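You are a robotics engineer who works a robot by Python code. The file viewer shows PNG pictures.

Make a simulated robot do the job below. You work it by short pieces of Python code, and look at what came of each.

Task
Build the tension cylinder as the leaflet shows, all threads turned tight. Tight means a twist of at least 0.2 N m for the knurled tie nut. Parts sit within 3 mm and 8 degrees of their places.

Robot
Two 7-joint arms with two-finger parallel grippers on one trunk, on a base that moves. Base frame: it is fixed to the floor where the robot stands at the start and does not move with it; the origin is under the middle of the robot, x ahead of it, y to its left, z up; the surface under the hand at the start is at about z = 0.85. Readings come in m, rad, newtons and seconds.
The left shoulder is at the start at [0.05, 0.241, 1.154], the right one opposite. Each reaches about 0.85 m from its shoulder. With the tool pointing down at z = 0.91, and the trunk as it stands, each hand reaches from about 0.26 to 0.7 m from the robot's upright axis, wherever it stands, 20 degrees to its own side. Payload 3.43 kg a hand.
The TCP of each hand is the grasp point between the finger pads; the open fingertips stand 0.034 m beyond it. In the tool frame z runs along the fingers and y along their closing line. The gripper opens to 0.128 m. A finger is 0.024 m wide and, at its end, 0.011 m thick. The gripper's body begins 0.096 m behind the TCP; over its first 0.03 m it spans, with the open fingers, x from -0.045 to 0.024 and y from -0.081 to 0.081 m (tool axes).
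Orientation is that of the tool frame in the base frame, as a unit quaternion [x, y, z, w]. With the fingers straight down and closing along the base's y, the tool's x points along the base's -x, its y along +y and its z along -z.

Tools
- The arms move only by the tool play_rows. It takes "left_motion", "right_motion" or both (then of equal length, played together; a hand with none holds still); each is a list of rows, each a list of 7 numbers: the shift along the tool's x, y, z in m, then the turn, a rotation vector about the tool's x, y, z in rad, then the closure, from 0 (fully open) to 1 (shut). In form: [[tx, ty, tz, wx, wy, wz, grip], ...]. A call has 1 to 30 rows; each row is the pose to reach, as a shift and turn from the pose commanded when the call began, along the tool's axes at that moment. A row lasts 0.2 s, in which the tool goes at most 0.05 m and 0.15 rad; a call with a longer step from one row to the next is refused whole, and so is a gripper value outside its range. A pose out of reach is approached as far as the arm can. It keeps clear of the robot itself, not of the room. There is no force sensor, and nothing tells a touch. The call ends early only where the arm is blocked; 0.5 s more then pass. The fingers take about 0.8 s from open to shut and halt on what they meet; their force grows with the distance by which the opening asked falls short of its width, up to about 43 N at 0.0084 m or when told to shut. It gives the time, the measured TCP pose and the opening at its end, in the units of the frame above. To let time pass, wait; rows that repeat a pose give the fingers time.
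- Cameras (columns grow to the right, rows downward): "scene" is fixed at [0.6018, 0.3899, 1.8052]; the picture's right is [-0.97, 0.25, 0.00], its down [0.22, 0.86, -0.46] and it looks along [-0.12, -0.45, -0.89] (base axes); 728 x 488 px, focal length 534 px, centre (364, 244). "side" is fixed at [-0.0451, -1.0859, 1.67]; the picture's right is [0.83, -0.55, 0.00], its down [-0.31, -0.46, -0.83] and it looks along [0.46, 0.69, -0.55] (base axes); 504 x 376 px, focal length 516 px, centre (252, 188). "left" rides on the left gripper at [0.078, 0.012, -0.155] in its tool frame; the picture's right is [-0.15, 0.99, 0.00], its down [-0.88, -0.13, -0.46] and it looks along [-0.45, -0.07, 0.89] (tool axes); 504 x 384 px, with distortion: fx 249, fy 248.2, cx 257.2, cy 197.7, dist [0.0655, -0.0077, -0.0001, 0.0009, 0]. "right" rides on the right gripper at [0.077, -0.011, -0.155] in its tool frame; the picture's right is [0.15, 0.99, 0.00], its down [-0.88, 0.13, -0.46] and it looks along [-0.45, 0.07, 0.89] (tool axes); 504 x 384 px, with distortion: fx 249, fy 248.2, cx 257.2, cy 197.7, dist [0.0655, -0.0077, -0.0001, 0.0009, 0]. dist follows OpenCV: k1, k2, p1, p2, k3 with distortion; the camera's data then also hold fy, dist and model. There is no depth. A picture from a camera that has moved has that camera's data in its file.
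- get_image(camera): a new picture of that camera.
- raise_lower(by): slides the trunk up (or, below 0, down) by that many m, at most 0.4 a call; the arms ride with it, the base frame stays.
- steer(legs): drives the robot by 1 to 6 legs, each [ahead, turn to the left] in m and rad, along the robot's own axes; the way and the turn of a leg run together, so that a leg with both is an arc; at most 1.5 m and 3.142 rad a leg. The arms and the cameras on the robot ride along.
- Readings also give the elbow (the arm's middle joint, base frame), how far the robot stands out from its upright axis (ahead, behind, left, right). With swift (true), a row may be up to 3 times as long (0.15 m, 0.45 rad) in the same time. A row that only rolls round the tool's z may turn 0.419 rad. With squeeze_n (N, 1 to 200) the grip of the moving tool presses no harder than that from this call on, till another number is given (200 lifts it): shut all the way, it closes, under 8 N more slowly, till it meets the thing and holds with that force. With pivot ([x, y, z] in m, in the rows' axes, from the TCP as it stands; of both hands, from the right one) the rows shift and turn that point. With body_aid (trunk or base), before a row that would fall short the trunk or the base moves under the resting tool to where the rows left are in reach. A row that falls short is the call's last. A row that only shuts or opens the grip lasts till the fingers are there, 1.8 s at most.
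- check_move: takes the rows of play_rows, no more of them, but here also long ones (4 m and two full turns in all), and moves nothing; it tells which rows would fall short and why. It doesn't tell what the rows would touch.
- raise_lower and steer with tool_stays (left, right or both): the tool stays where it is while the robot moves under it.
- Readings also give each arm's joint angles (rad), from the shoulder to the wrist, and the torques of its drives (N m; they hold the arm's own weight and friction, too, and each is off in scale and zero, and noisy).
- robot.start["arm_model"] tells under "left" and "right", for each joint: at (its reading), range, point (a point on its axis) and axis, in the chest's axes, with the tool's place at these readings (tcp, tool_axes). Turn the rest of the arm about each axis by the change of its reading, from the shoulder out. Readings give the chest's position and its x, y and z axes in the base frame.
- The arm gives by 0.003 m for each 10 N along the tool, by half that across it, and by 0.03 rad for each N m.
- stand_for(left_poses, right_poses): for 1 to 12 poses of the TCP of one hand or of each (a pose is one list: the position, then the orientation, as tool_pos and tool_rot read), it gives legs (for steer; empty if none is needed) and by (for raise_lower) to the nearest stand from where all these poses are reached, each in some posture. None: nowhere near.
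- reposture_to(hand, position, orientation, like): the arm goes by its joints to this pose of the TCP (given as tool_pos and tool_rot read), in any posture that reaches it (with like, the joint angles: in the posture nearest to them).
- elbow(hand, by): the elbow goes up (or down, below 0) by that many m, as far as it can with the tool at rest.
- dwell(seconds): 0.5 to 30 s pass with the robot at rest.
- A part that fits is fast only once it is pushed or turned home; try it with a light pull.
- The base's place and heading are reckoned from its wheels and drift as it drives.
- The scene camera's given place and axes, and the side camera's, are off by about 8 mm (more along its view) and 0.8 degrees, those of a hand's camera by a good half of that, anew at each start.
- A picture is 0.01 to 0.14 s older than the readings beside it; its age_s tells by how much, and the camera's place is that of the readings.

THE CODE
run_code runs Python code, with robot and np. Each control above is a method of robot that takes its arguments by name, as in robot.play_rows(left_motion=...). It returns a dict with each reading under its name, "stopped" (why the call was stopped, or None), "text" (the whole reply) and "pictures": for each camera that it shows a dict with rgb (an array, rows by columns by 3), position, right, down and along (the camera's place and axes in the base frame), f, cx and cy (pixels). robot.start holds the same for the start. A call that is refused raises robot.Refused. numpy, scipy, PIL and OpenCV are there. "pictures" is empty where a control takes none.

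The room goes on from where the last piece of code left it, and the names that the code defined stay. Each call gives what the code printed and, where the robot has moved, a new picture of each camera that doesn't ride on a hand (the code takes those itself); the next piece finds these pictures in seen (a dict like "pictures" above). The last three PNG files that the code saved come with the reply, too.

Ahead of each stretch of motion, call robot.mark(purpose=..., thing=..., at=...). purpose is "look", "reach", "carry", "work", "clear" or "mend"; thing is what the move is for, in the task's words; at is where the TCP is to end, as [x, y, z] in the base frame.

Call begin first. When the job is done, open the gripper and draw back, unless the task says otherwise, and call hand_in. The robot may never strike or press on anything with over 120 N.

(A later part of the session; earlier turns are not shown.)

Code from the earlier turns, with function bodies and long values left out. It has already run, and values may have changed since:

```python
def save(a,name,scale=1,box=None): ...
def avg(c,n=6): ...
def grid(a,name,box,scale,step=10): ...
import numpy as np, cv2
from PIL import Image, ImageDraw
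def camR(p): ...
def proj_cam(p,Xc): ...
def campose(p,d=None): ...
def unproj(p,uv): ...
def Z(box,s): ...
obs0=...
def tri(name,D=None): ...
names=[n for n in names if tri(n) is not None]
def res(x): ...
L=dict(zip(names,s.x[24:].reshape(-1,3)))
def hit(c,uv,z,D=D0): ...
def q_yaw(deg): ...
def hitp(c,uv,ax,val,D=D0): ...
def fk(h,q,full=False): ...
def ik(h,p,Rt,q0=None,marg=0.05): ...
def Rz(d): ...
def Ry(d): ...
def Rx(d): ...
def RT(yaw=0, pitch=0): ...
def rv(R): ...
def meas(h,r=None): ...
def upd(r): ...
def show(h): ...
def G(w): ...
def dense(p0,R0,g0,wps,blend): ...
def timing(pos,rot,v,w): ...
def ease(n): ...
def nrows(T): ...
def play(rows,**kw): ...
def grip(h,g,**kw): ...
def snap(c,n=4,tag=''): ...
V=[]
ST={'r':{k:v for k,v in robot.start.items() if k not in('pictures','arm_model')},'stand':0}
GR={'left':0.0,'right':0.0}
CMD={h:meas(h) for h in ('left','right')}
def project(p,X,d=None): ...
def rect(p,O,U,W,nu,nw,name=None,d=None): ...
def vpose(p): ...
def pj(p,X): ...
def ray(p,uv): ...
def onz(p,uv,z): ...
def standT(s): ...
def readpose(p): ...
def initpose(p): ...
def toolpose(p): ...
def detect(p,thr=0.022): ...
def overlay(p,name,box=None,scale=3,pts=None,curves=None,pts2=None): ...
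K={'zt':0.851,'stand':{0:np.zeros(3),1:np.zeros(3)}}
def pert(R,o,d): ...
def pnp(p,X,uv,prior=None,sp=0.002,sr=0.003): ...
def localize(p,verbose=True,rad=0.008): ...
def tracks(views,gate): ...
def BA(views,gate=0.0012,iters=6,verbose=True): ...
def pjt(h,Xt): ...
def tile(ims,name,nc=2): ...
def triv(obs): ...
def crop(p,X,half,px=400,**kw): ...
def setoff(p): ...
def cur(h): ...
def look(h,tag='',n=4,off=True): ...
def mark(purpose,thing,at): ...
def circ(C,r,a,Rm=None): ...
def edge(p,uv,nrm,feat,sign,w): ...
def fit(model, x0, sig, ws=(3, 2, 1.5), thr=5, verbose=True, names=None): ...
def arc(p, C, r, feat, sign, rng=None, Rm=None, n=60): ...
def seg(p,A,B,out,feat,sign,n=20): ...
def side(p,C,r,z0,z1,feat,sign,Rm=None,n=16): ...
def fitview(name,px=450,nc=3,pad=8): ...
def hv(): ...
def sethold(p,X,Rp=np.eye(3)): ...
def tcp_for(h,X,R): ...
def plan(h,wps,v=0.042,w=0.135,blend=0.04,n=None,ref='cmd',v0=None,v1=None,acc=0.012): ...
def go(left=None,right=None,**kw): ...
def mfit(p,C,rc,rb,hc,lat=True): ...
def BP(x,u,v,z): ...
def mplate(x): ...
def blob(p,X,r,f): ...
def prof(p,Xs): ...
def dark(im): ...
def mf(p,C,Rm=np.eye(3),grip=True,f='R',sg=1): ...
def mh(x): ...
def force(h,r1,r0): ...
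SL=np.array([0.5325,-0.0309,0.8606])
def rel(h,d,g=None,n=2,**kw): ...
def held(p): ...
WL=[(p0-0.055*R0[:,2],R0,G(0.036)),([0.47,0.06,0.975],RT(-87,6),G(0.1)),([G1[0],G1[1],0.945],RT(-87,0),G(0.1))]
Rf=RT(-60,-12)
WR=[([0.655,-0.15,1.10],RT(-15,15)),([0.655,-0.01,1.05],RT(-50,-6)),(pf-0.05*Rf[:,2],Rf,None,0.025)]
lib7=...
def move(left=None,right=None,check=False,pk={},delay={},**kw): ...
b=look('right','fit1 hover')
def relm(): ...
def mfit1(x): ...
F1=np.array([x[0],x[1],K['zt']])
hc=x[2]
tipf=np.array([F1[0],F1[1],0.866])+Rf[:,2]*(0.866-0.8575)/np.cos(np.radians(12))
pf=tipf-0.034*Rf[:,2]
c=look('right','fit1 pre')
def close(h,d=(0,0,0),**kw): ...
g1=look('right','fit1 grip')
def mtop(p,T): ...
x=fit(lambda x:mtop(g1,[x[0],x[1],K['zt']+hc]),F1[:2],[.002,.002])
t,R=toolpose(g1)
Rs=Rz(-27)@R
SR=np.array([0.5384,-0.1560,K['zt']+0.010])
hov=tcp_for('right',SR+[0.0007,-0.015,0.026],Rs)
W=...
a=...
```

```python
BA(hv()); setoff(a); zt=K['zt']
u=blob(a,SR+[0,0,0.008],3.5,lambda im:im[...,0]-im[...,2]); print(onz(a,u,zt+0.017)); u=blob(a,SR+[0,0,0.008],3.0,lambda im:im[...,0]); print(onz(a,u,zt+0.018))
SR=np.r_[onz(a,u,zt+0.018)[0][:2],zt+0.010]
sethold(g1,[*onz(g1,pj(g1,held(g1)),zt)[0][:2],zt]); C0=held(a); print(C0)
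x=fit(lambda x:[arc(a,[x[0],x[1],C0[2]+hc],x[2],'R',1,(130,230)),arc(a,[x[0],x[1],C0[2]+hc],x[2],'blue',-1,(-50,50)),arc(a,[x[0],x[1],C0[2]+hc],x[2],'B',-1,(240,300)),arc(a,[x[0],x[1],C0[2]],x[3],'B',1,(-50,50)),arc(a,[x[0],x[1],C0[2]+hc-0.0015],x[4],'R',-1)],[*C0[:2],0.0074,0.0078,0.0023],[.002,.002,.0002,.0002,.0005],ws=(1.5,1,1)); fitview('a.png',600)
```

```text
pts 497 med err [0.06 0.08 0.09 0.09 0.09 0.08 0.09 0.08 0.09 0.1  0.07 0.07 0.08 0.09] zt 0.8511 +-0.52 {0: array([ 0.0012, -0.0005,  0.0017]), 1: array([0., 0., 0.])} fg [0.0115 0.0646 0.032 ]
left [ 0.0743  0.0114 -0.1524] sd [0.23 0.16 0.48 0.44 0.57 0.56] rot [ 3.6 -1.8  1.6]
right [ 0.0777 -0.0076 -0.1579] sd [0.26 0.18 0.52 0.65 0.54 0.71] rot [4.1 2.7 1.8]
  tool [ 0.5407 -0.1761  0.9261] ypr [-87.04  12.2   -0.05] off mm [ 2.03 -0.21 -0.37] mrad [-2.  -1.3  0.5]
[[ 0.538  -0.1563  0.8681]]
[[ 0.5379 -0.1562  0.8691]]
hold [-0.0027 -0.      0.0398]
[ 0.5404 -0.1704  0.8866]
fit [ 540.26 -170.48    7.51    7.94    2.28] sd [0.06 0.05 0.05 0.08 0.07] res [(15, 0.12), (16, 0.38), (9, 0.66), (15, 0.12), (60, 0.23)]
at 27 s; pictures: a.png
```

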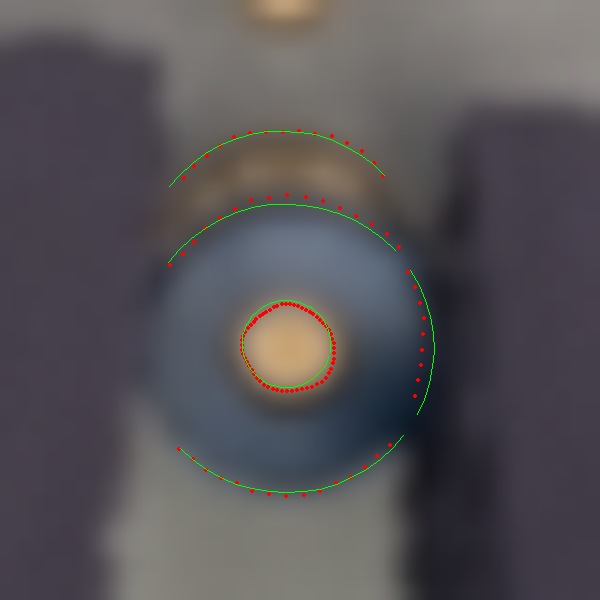

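```python
sethold(a,[0.54033,-0.17045,C0[2]]); Rs=RT(-87,-12.0)
def approach(h,X,R,thing,up=0.008,v=0.008,tag=''):
    tg=tcp_for(h,X,R); mark('carry',thing,tg)
    go(**{h:[(tg+[0,0,up],R),(tg,R)] if up else [(tg,R)]},v=v,blend=0.004)
    p=look(h,tag); print('held',held(p),'err mm',np.round((held(p)-X)*1000,2)); return p
b=approach('right',SR+[0,0,0.0115],Rs,'fitting',tag='fit1 near')
r0=ST['r']; t,R=toolpose(b)
mark('work','fitting',tcp_for('right',SR,R))
go(right=[(tcp_for('right',SR+[0,0,0.009],R),R),(tcp_for('right',SR+[0,0,-0.004],R),R)],v=0.004,blend=0.001); show('right')
c=look('right','fit1 press',off=False); print('foot',held(c),SR,'F',force('right',ST['r'],r0))
tile([crop(p,held(p)+[0,0,0.01],0.03,650) for p in (b,c)],'a.png')
```

```text
hold [-0.0028 -0.0001  0.0398]
view 24 right n 72 / 82 med px 0.10 vs reading mm [-0.04 -0.44  0.06] mrad [ 0.8 -0.7 -0.3]
  tool [ 0.5371 -0.1613  0.9119] ypr [-87.04  12.26  -0.04] off mm [ 0.79  0.27 -0.58] mrad [ 2.4 -0.5 -0.1]
held [ 0.5367 -0.1556  0.8724] err mm [-1.26  0.66 -0.18]
right t 29.0 p [ 0.5382 -0.1628  0.9002] ypr [-87.08  12.26  -0.09] w 0.0148 q [1.566, 0.888, -1.698, 1.993, -1.515, 1.269, -0.539] tau [9.2, -0.33, 3.74, -0.7, -0.42, -0.02, 0.0]
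   meas-cmd mm [ 0.65 -0.56  3.07] mrad [ 2.4  0.5 -0.5] base [0.1319, -0.0018, -0.001] chest [0.1295, -0.001, 1.171]
view 25 right n 67 / 73 med px 0.10 vs reading mm [-0.08  0.24  0.29] mrad [-0.5 -0.8 -0. ]
foot [ 0.5379 -0.1563  0.861 ] [ 0.5379 -0.1562  0.8611] F [-1.1093 -0.5891  7.3813]
at 29 s; pictures: scene, side, a.png
```

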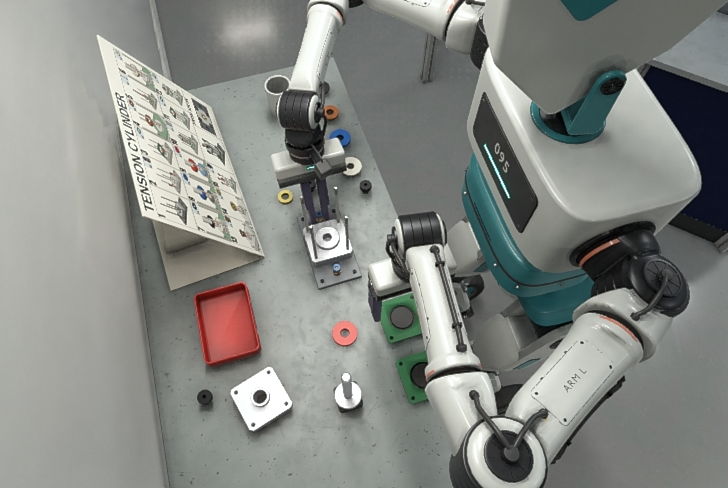

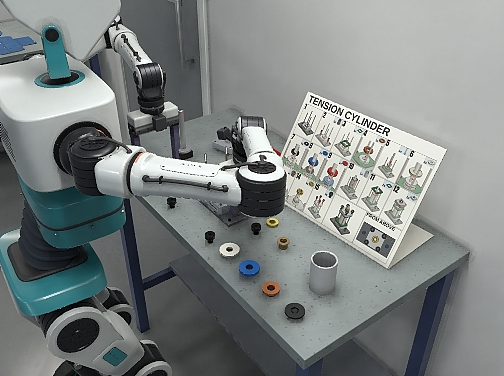

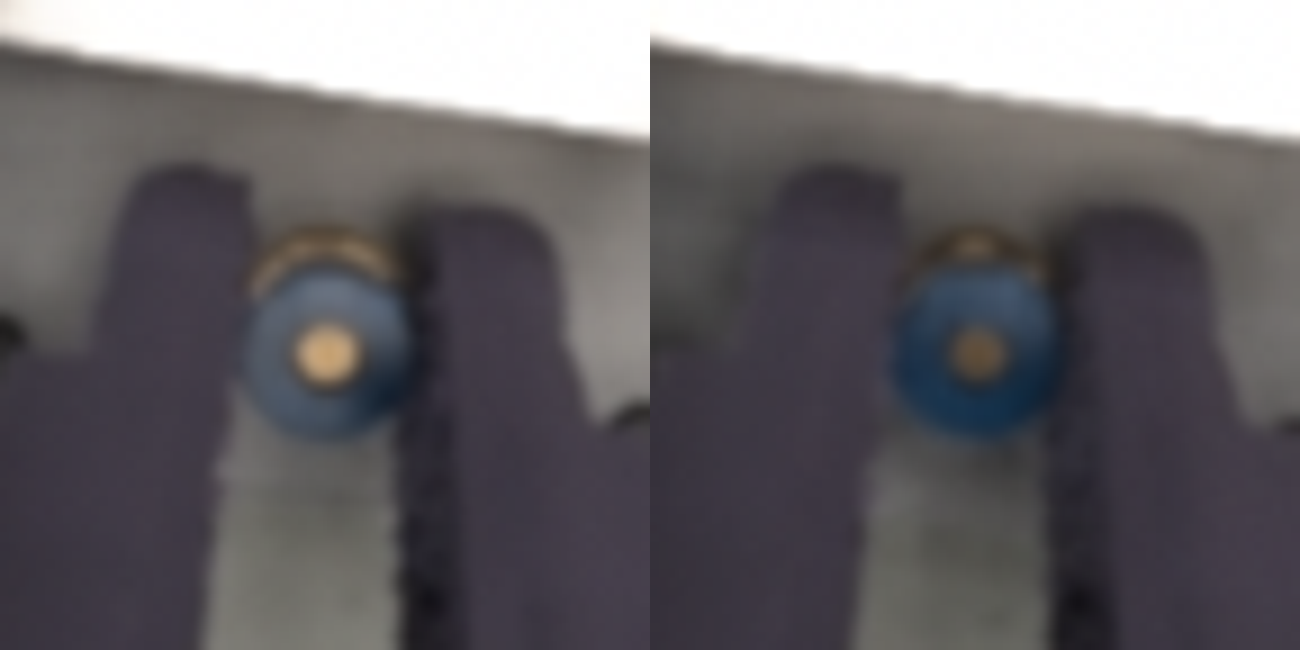

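```python
Rc_=CMD['right'][1]
play({'right':[[*map(float,Rc_.T@np.array([0,0,dz])),0,0,0,1.0] for dz in (-0.004,-0.007,-0.007,-0.001,0.004,0.007)]}); show('right')
d=look('right','fit1 pull',off=False); print('foot',held(d),'F',force('right',ST['r'],r0))
BA(hv()); zt=K['zt']; relm(); setoff(b)
RN={'nr':(-1,-1),'fr':(1,-1),'fl':(1,1),'nl':(-1,1)}
def rodp(x,k,z): return BP(x,RN[k][0]*x[3],RN[k][1]*x[3],z)
def mbase(x):
    M=[]; zr,rr,rt,zb,rb_,rh=x[4:10]
    for i in (23,24):
        p=V[i]
        for k in ('nr','fr'):
            M+=side(p,rodp(x,k,0),rr,0.92,0.975,'any',0)+[arc(p,rodp(x,k,zr),rt,'lum',-1)]
        for k in ('nl','fl'): M+=side(p,rodp(x,k,0),rr,0.90,0.925,'any',0)
        M+=[arc(p,BP(x,0,0,zb),rb_,'lum',-1,(120,240)),arc(p,BP(x,0,0,zb),rh,'lum',1,(100,260))]
    for k in ('nl','fl'): M+=side(V[20],rodp(x,k,0),rr,0.90,0.925,'any',0)
    for k in RN: M+=side(V[4],rodp(x,k,0),rr,0.96,0.99,'any',0)
    M+=[arc(V[20],BP(x,0,0,zb),rh,'lum',1),arc(V[20],BP(x,0,0,zb),rb_,'lum',-1,(-60,60))]
    return M
xr=fit(mbase,[0.535,-0.0935,0.051,0.0324,1.0105,0.003,0.0024,0.897,0.0225,0.0075],[.002,.002,.01,.002,.003,.001,.001,.003,.003,.002],ws=(4,2,1.5)); fitview('a.png',700,2)
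```

```text
right t 30.6 p [ 0.5384 -0.162   0.9051] ypr [-87.07  12.18  -0.01] w 0.0148 q [1.571, 0.89, -1.689, 1.998, -1.511, 1.279, -0.536] tau [12.17, -0.4, 5.96, -0.35, 0.17, -0.15, 0.03]
   meas-cmd mm [0.85 0.24 0.97] mrad [ 1.1 -0.9 -0.6] base [0.1319, -0.0018, -0.001] chest [0.1305, -0.0007, 1.1701]
view 26 right n 70 / 81 med px 0.11 vs reading mm [ 0.28  0.11 -0.17] mrad [-0.2 -0.9 -0. ]
foot [ 0.538  -0.1562  0.8654] F [ 0.3348 -0.0566 -1.4516]
pts 503 med err [0.09 0.1  0.08 0.1  0.08 0.1  0.1  0.07 0.07 0.08 0.07 0.07 0.06 0.07] zt 0.8511 +-0.48 {0: array([ 0.0013, -0.0005,  0.0016]), 1: array([0., 0., 0.])} fg [0.0115 0.0647 0.0322]
left [ 0.0744  0.0115 -0.1524] sd [0.22 0.16 0.46 0.43 0.55 0.53] rot [ 3.7 -1.8  1.6]
right [ 0.0778 -0.0077 -0.1579] sd [0.23 0.16 0.5  0.56 0.46 0.64] rot [3.8 2.7 1.7]
  tool [ 0.5371 -0.1613  0.9119] ypr [-87.05  12.23  -0.08] off mm [ 0.84  0.31 -0.58] mrad [ 1.9  0.2 -0.1]
fit [ 535.03  -93.44   48.58   32.02 1010.15    2.8     2.04  895.9    23.22    9.11] sd [0.01 0.01 0.2  0.01 0.04 0.01 0.01 0.05 0.03 0.03] res [(8, 0.17), (16, 0.1), (60, 0.1), (16, 0.21), (15, 0.28), (60, 0.05), (8, 0.49), (6, 0.25), (7, 0.15), (11, 0.49), (20, 0.06), (26, 0.2)]
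at 31 s; pictures: scene, side, a.png
```

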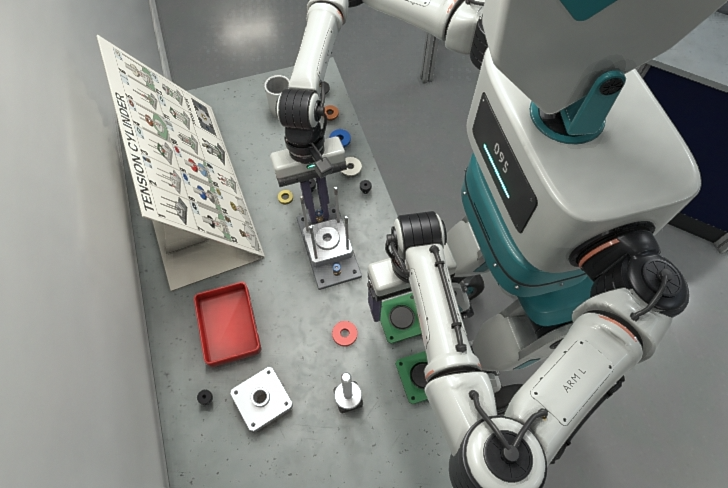

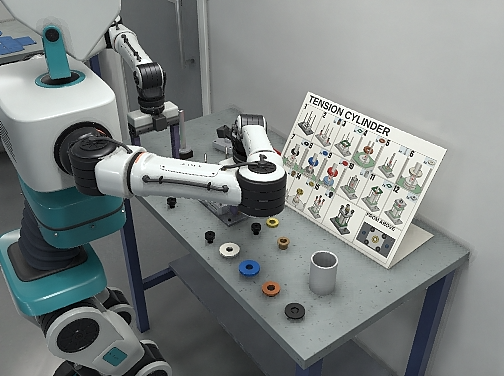

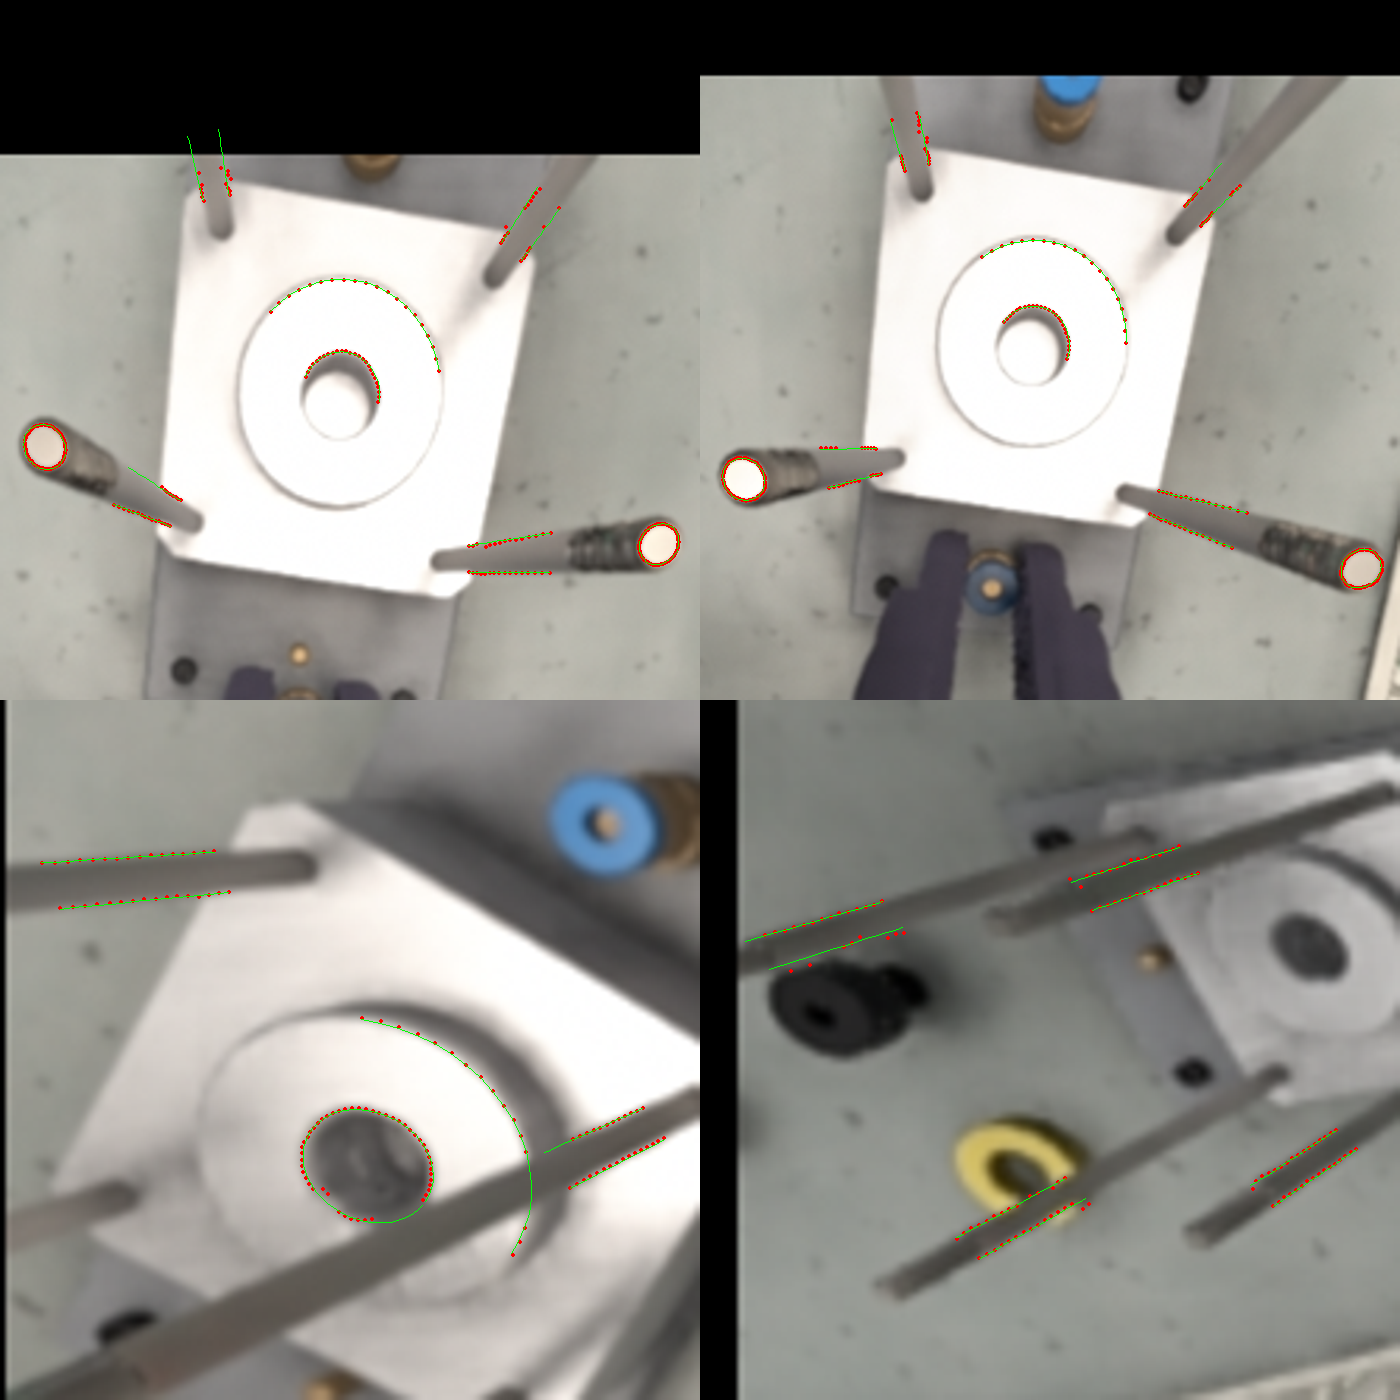

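```python
for i in (23,24,25,26):
    p=V[i]; u=blob(p,held(p)+[0,0,hc],4,lambda im:im[...,0]-im[...,2]); print(i,u,held(p),p['r']['right_gripper_width'],p['r']['right_joint torques'])
s1=snap('scene'); initpose(s1)
box=(225,150,285,210)
tile([overlay(V[i],None,box=box,scale=10) for i in (25,26)]+[crop(s1,SR+[0,0,0.01],0.04,600),crop(V[21],SL+[0,0,0.012],0.025,600,curves=[pj(V[21],circ([SL[0],SL[1],zt+0.01],0.0079,np.linspace(0,6.3,50))),pj(V[21],circ([SL[0],SL[1],zt+0.01+hc],0.0073,np.linspace(0,6.3,50)))])],'a.png')
```

```text
23 [253.8346 182.8334] [ 0.5403 -0.1704  0.8866] 0.0148 [10.95, -0.69, 5.64, -0.05, 0.06, -0.3, 0.1]
24 [253.8467 182.833 ] [ 0.5367 -0.1556  0.8724] 0.0148 [11.37, 0.52, 5.81, -0.09, 0.04, -0.32, -0.02]
25 [253.9334 182.7227] [ 0.5379 -0.1563  0.861 ] 0.0148 [9.2, -0.33, 3.74, -0.7, -0.42, -0.02, 0.0]
26 [253.9025 182.6537] [ 0.538  -0.1563  0.8653] 0.0148 [12.17, -0.4, 5.96, -0.35, 0.17, -0.15, 0.03]
at 31 s; pictures: a.png
```

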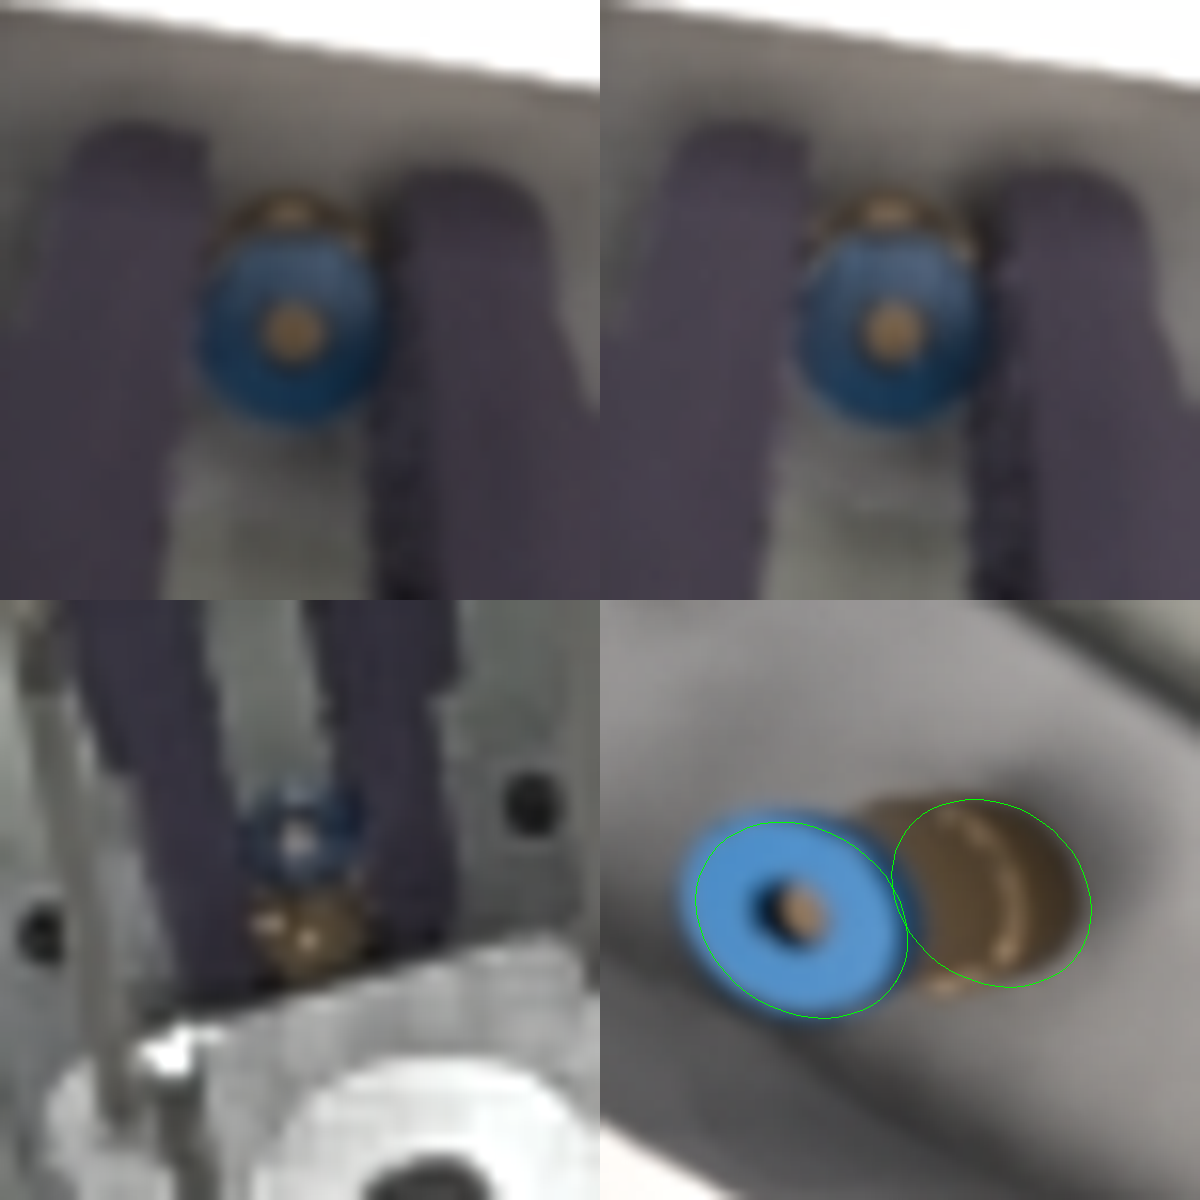

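```python
mark('work','fitting',tcp_for('right',SR,R))
rel('right',[0,0,-0.0175],n=5); show('right')
e=look('right','fit1 press2',off=False); print('foot',held(e),'F',force('right',ST['r'],r0))
print(blob(e,held(e)+[0,0,hc],4,lambda im:im[...,0]-im[...,2]), held(V[25]))
def mL(x):
    T=np.array(x[:3]); return [arc(V[i],T,x[3],'R',1,(100,260)) for i in (20,21,22)]+[arc(V[i],T,x[3],'B',-1,(-50,50)) for i in (20,21,22)]+[arc(V[i],T,x[4],'B',1) for i in (16,17,18,20,21,22)]
x=fit(mL,[0.532,-0.0308,zt+0.0335,0.0073,0.0024],[.002,.002,.003,.0005,.0005]); print((x[2]-zt)*1000,hc*1000); fitview('a.png',400)
```

```text
right t 32.0 p [ 0.5384 -0.1616  0.8983] ypr [-86.8   12.67   0.19] w 0.0148 q [1.552, 0.894, -1.691, 1.991, -1.524, 1.26, -0.548] tau [3.82, -0.93, -0.94, -1.34, -1.13, -0.15, 0.12]
   meas-cmd mm [ 0.85  0.64 11.67] mrad [ 9.8 -3.9  3.3] base [0.1319, -0.0018, -0.001] chest [0.1286, -0.0012, 1.1706]
view 28 right n 72 / 72 med px 0.07 vs reading mm [-0.19 -0.31 -0.14] mrad [-0.2 -0.5 -0. ]
foot [ 0.5383 -0.156   0.8586] F [-3.5908 -3.3822 24.4645]
[253.7084 183.0705] [ 0.5379 -0.1563  0.861 ]
fit [531.8  -30.79 884.79   7.55   2.45] sd [0.04 0.07 0.1  0.03 0.03] res [(9, 0.28), (8, 0.22), (8, 0.16), (16, 0.08), (16, 0.15), (16, 0.13), (60, 0.04), (60, 0.05), (60, 0.07), (60, 0.2), (60, 0.3), (60, 0.36)]
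33.722601257993865 23.193685154065726
at 32 s; pictures: scene, side, a.png
```

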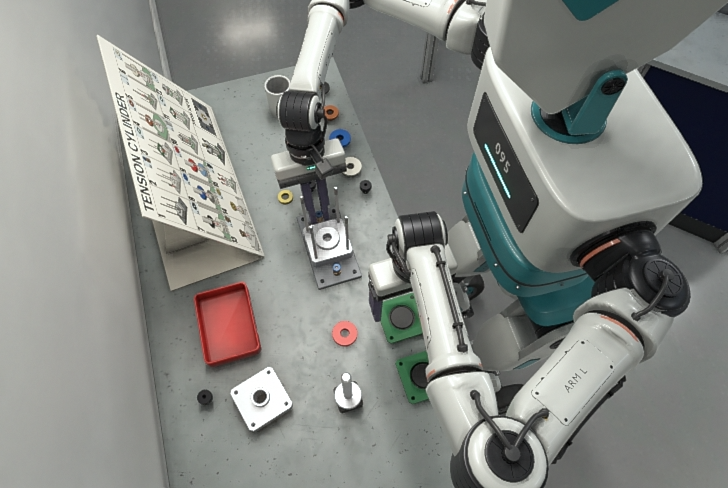

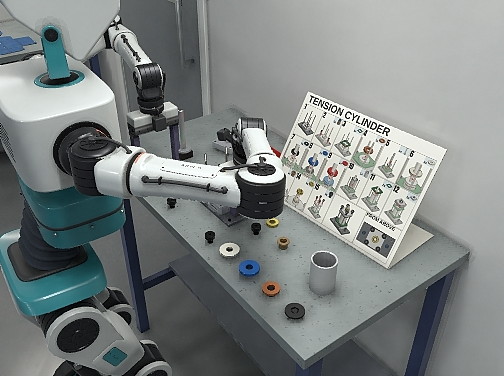

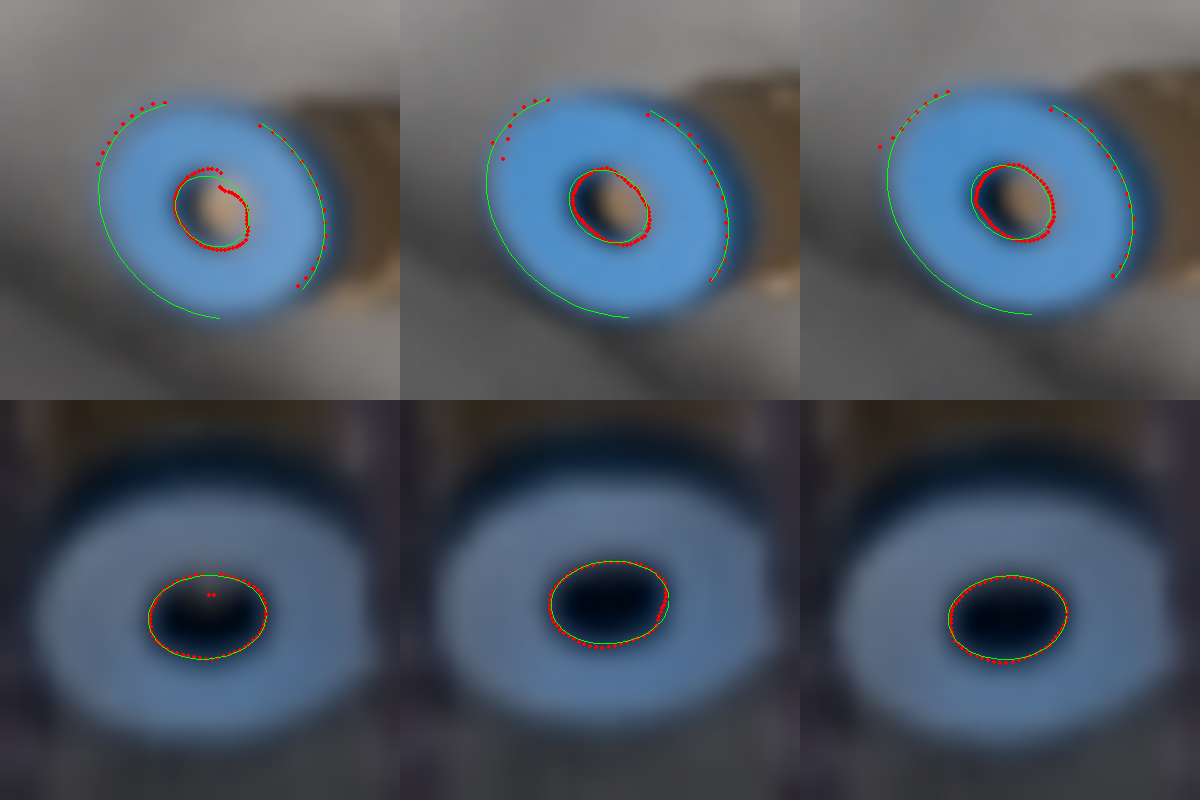

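```python
rel('right',[0,0,0.0145],n=4); show('right')
f=look('right','fit1 pull2',off=False); print('foot',held(f),'F',force('right',ST['r'],r0))
print(blob(f,held(f)+[0,0,hc],4,lambda im:im[...,0]-im[...,2]))
s2=snap('scene',8); initpose(s2)
cv=lambda p,S,z:[pj(p,circ([S[0],S[1],zt+z+0.0235],0.0073,np.linspace(0,6.3,50)))]
SL=np.array([0.5318,-0.0308,zt+0.01])
tile([overlay(p,None,box=box,scale=10) for p in (V[24],f)]+[crop(s2,S+[0,0,0.015],0.025,600,curves=cv(s2,S,0.010)) for S in (SR,SL)],'a.png')
```

```text
right t 33.2 p [ 0.5386 -0.1617  0.9018] ypr [-86.99  12.11  -0.09] w 0.0149 q [1.56, 0.89, -1.686, 1.997, -1.518, 1.278, -0.536] tau [11.86, 0.39, 6.05, 0.26, 0.16, -0.18, 0.08]
   meas-cmd mm [1.05 0.54 0.67] mrad [-0.2  0.3  1. ] base [0.1319, -0.0018, -0.001] chest [0.1306, -0.0001, 1.1702]
view 29 right n 74 / 76 med px 0.07 vs reading mm [-0.12 -0.26 -0.03] mrad [ 0.7 -0.2 -1.4]
foot [ 0.5379 -0.1565  0.8616] F [ 0.7938  0.3481 -1.7187]
[253.8924 183.3276]
at 33 s; pictures: scene, side, a.png
```

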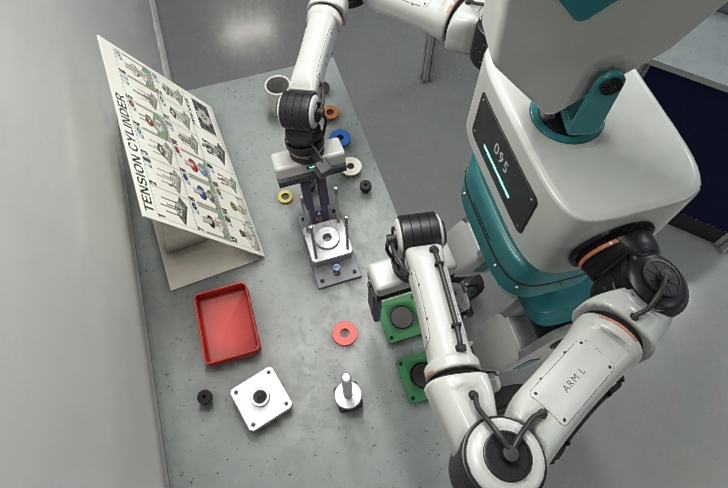

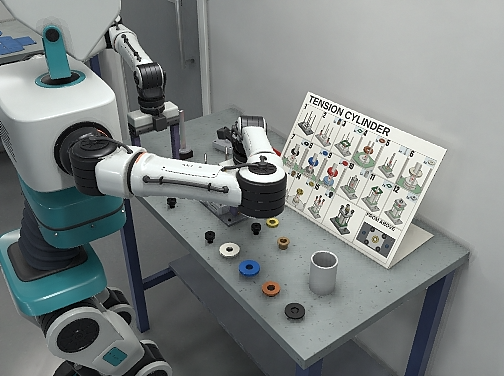

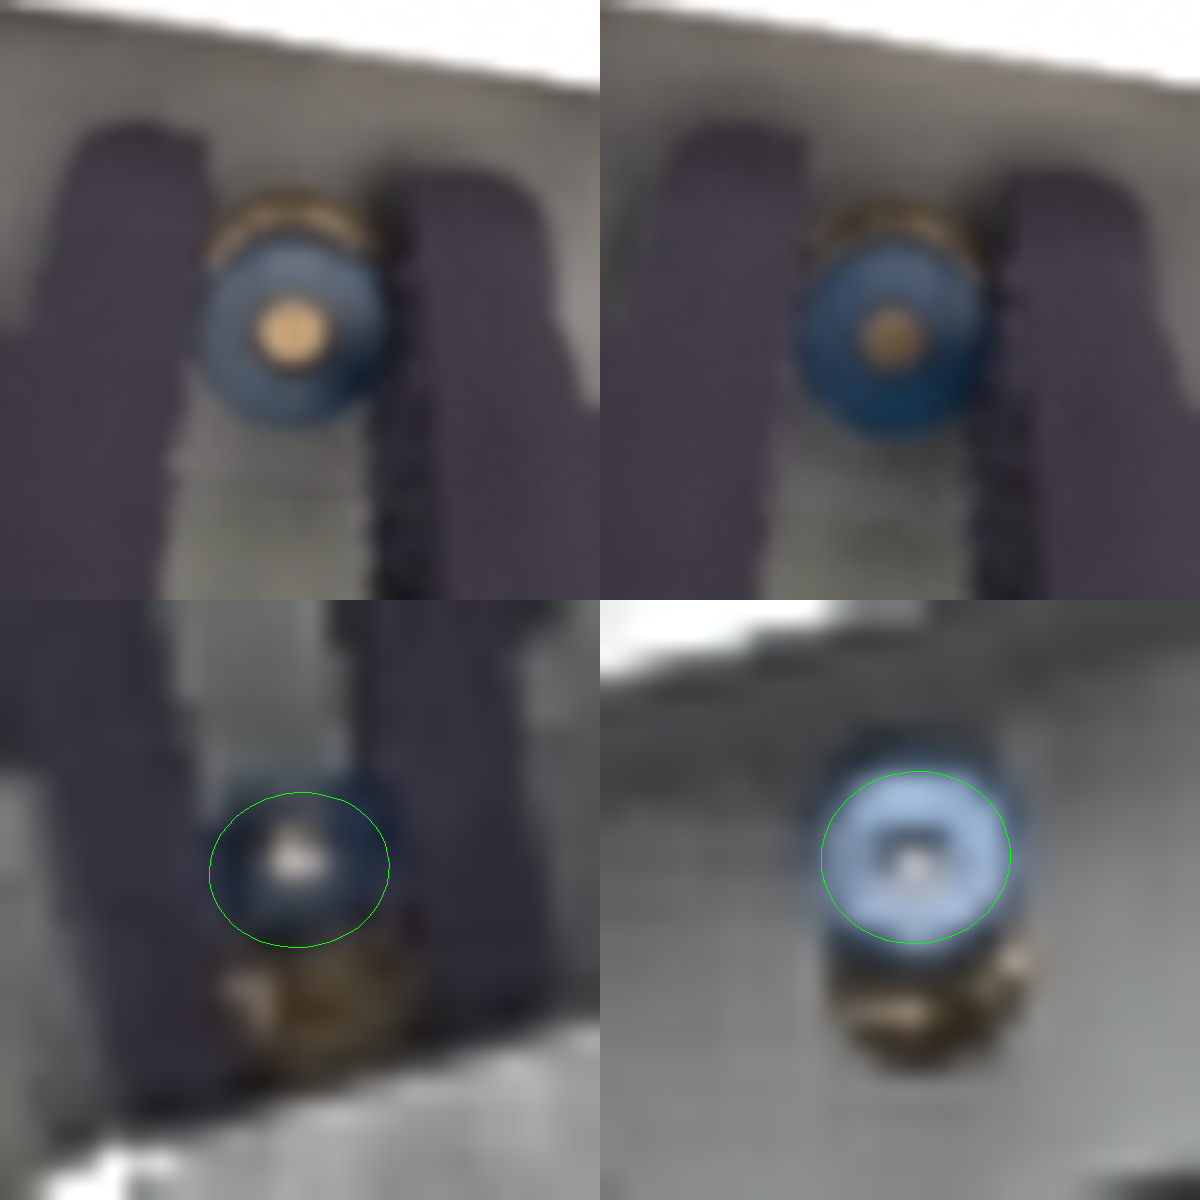

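```python
for s in (s1,s2):
    u=blob(s,SR+[0,0,0.027],2.0,lambda im:im[...,0]); u0=pj(s,SR+[0,0,0.021])[0]; dv=(pj(s,SR+[0,0,0.022])[0]-u0); print(u,'mm up',(u-u0)@dv/(dv@dv))
    u=blob(s,SL+[0,0,0.021],1.5,lambda im:im[...,0]); u0=pj(s,SL+[0,0,0.021])[0]; dv=(pj(s,SL+[0,0,0.022])[0]-u0); print('  left',u,'mm up',(u-u0)@dv/(dv@dv))
for p in (V[23],V[24],V[25],V[26],e,f):
    T=held(p)+[0,0,hc]
    x=fit(lambda x:[arc(p,T+[0,x[0],0],0.0074,'B',0,(150,210)),arc(p,T+[0,x[1],-hc],0.0079,'B',1,(-35,35))],[0,0],[.002,.002],ws=(2,1.5),thr=2)
def gain(im,k): return Image.fromarray(np.clip(np.asarray(im).astype(float)*k,0,255).astype(np.uint8))
tile([gain(overlay(p,None,box=(300,195,340,235),scale=15),2) for p in (s1,s2)]+[gain(overlay(p,None,box=(234,160,274,200),scale=15),2) for p in (V[26],f)],'a.png')
```

```text
[318.3869 212.8732] mm up 4.2393220074743665
  left [336.2119 267.9771] mm up -2.94095652073508
[318.381  212.8418] mm up 4.365806200672806
  left [336.2174 268.0135] mm up -3.1104335544924857
fit [-0.15  0.18] sd [0.09 0.08] res [(10, 0.09), (11, 0.09)]
fit [-0.22  0.21] sd [0.12 0.09] res [(6, 0.14), (11, 0.09)]
fit [ 0.26 -0.14] sd [0.14 0.11] res [(5, 0.16), (11, 0.29)]
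fit [0.01 0.08] sd [0.11 0.11] res [(7, 0.13), (11, 0.29)]
fit [-0.22 -0.56] sd [0.1  0.09] res [(8, 0.16), (11, 0.09)]
fit [ 0.86 -0.75] sd [0.1  0.11] res [(9, 0.1), (11, 0.28)]
at 33 s; pictures: a.png
```

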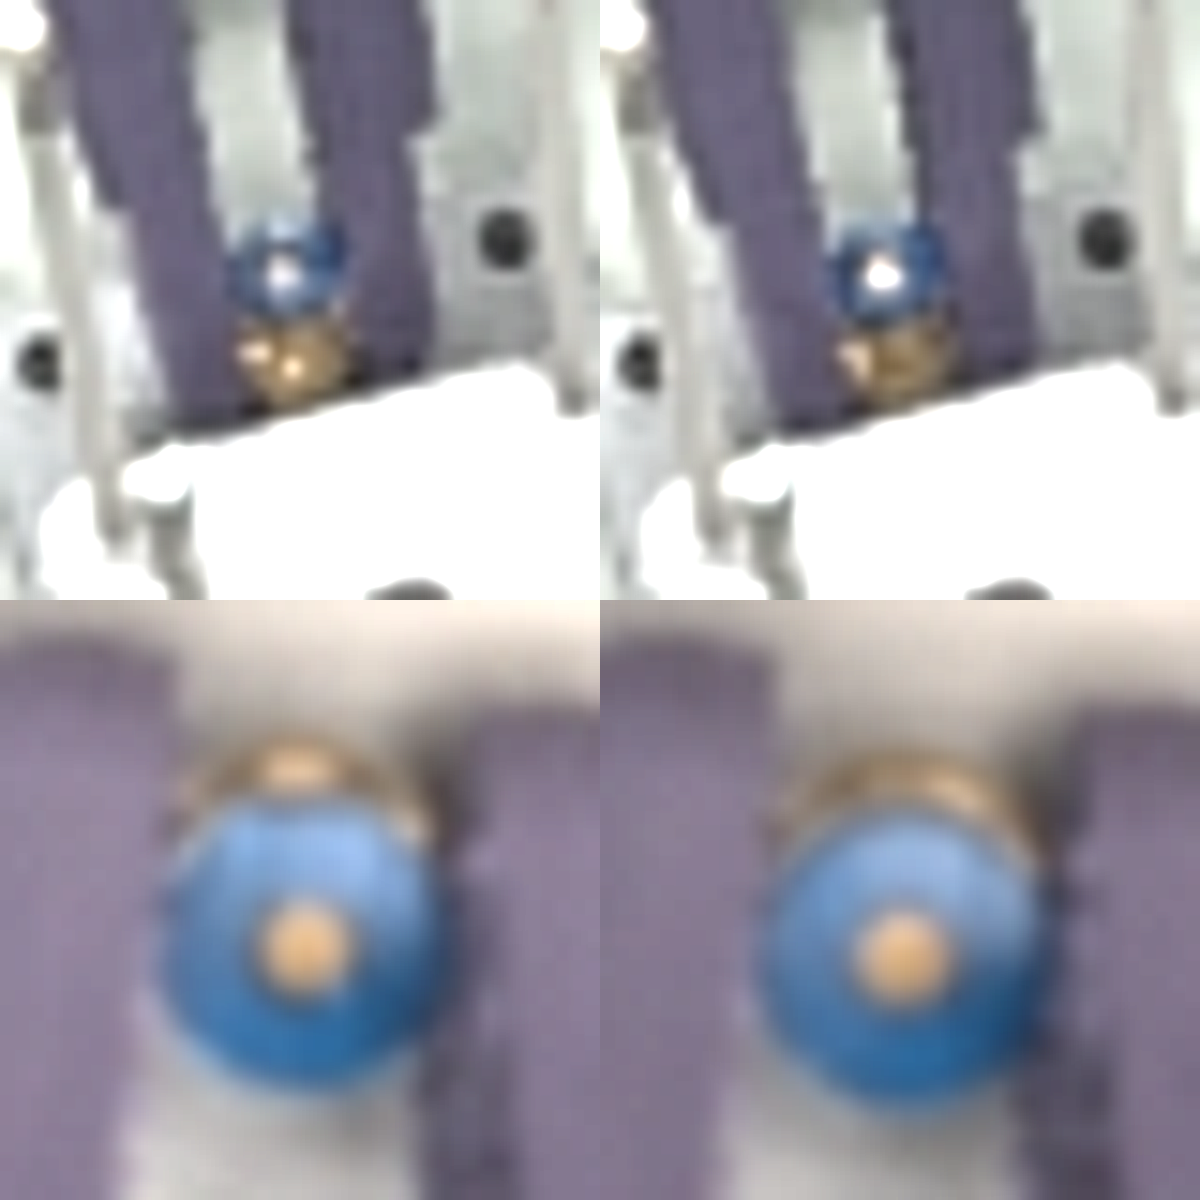

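```python
mark('mend','fitting',SR+[0,0,0.058])
Rc_=CMD['right'][1]; dd=[float(v) for v in Rc_.T@np.array([0,0,-0.0042])]
play({'right':[dd+[0,0,0,1.0],dd+[0,0,0,1.0],dd+[0,0,0,G(0.026)]]}); print(ST['r']['right_gripper_width'])
p0,R0=cur('right'); Rp=RT(-87,-4); top=SR+[0,0,0.0235]
def tip2tcp(X,R): return np.array(X)-0.033*R[:,2]
go(right=[(p0+[0,0,0.012],R0),(tip2tcp(top+[0,0,0.007],Rp),Rp)],v=0.015,blend=0.005)
g=look('right','fit1 free'); save(g['rgb'],'r.png',2)
def mtop2(p,T): return [arc(p,T,0.0074,'blue',-1),arc(p,T-[0,0,0.0025],0.0023,'R',-1)]
x=fit(lambda x:mtop2(g,np.array([SR[0]+x[0],SR[1],x[1]])),[0,top[2]],[.001,.003]); print(top)
```

```text
0.0258
view 31 right n 66 / 69 med px 0.10 vs reading mm [0.71 0.59 0.04] mrad [-0.1  0.3 -1.2]
  tool [ 0.5378 -0.1585  0.9247] ypr [-86.98   3.63   0.04] off mm [ 0.57  0.32 -0.37] mrad [-4.6 -0.8  0.2]
fit [ -0.21 885.68] sd [0.06 0.17] res [(60, 0.15), (60, 0.31)]
[ 0.5379 -0.1562  0.8846]
at 36 s; pictures: scene, side, r.png
```

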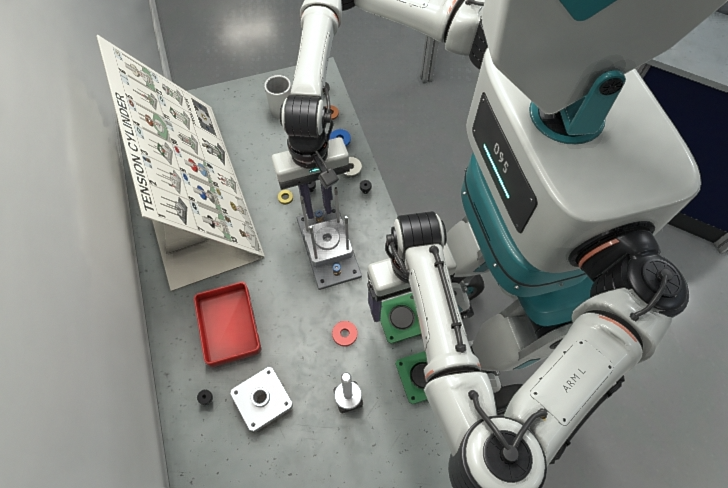

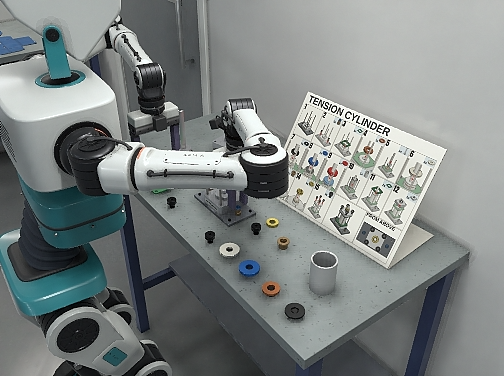

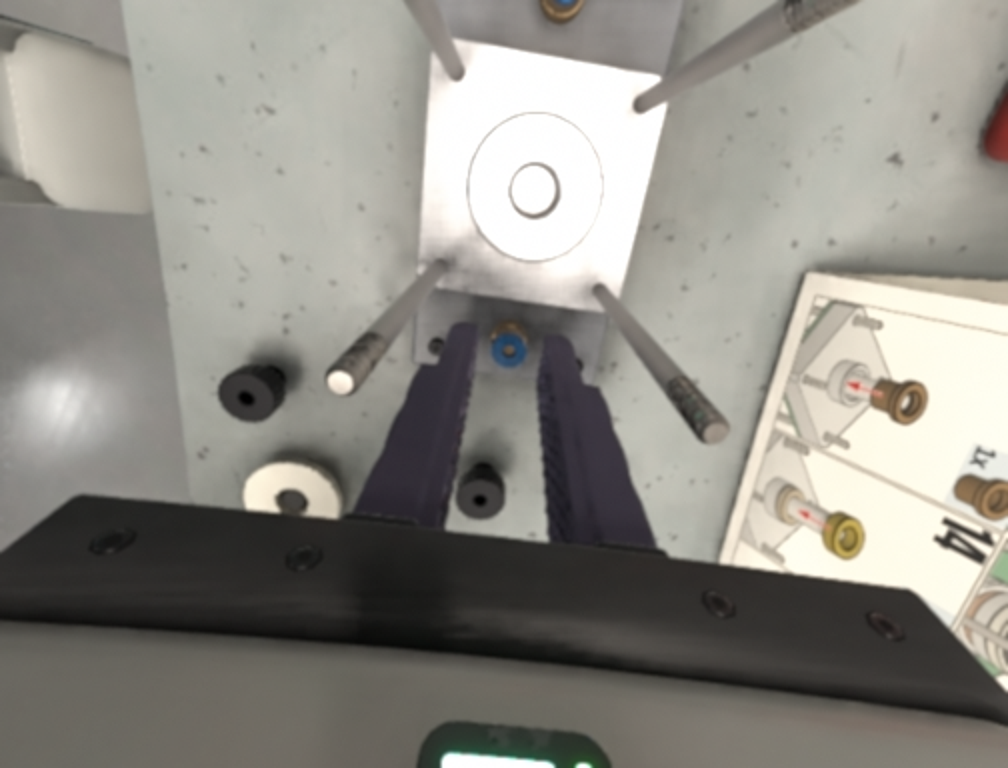

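```python
r0=ST['r']; grip('right',G(0.002))
rel('right',[0,0,-0.028],n=7); show('right')
e=look('right','fit1 tippress',off=False); t,R=toolpose(e); print('tip',t+0.033*R[:,2],'F',force('right',ST['r'],r0))
crop(e,top,0.03,600).save('a.png')
```

```text
right t 39.0 p [ 0.5373 -0.1588  0.9174] ypr [-86.66   3.55   0.59] w 0.0 q [1.662, 0.78, -1.724, 1.991, -1.527, 1.401, -0.424] tau [-3.22, -2.36, -5.99, -1.59, -1.22, -1.43, 0.06]
   meas-cmd mm [ 0.08  0.05 20.33] mrad [ -5.4 -10.5   5.2] base [0.1319, -0.0018, -0.001] chest [0.1265, -0.0013, 1.1663]
view 32 right n 69 / 73 med px 0.07 vs reading mm [0.55 0.19 0.89] mrad [ 0.6  0.8 -2. ]
tip [ 0.5376 -0.1566  0.8854] F [-6.715  -5.8956 46.0448]
at 39 s; pictures: scene, side, a.png
```

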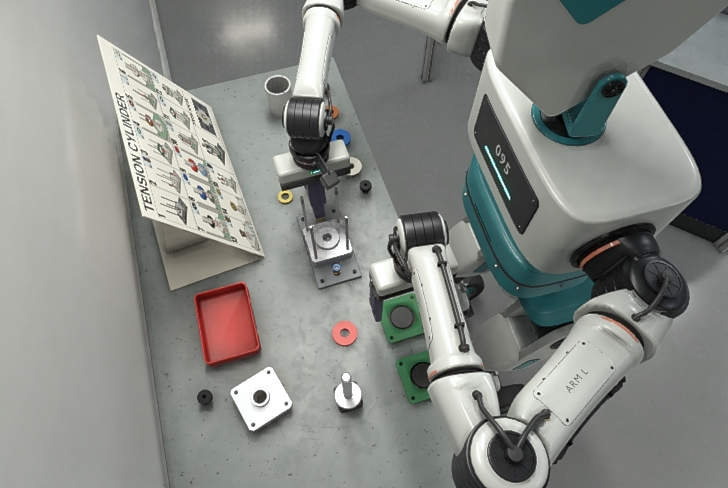

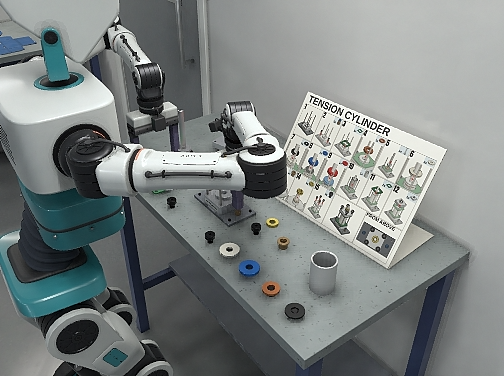

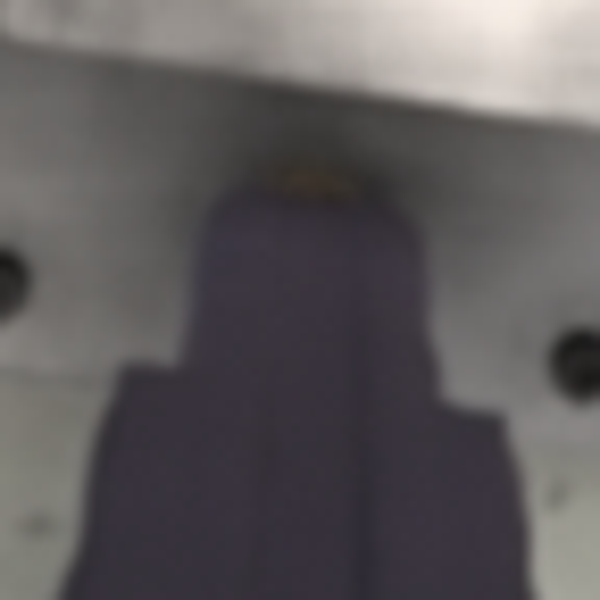

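```python
Rc_=CMD['right'][1]; up=lambda dz,g:[*map(float,Rc_.T@np.array([0,0,dz])),0,0,0,float(g)]
g0=GR['right']; go_=G(0.026)
play({'right':[up(0.008,g0),up(0.018,g0),up(0.025,g0),up(0.026,go_),up(0.026,go_),up(0.026,go_)]}); print(ST['r']['right_gripper_width'])
if ST['r']['right_gripper_width']>0.022:
    rel('right',[0,0,-0.018],n=3); close('right')
    e=look('right','fit1 regrip',off=False); r0=ST['r']; t0,R0=toolpose(e); u0=blob(e,top,4,lambda im:im[...,0]-im[...,2])
    rel('right',[0,0,0.003],n=2); show('right')
    f=look('right','fit1 pull3',off=False); t1,R1=toolpose(f); print(t1-t0,force('right',ST['r'],r0),blob(f,top,4,lambda im:im[...,0]-im[...,2])-u0)
```

```text
0.0259
width 0.0137 t 42.1
view 33 right n 70 / 72 med px 0.08 vs reading mm [1.26 0.26 0.12] mrad [ 0.1 -0.6 -1.3]
right t 42.6 p [ 0.5369 -0.1577  0.9051] ypr [-86.84   3.89  -0.05] w 0.0137 q [1.637, 0.778, -1.73, 1.99, -1.545, 1.388, -0.422] tau [14.07, 0.65, 6.6, 0.06, 0.19, 0.73, 0.04]
   meas-cmd mm [-0.32  1.15 -2.97] mrad [-0.1  1.1  2.7] base [0.1319, -0.0017, -0.001] chest [0.1318, -0.001, 1.1652]
view 34 right n 71 / 75 med px 0.09 vs reading mm [1.3  0.22 0.12] mrad [ 0.2  0.1 -1.1]
[-0.     -0.0001 -0.    ] [ 1.4984  3.0824 -6.3984] [-0.0828 -0.2687]
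at 43 s; pictures: scene, side
```

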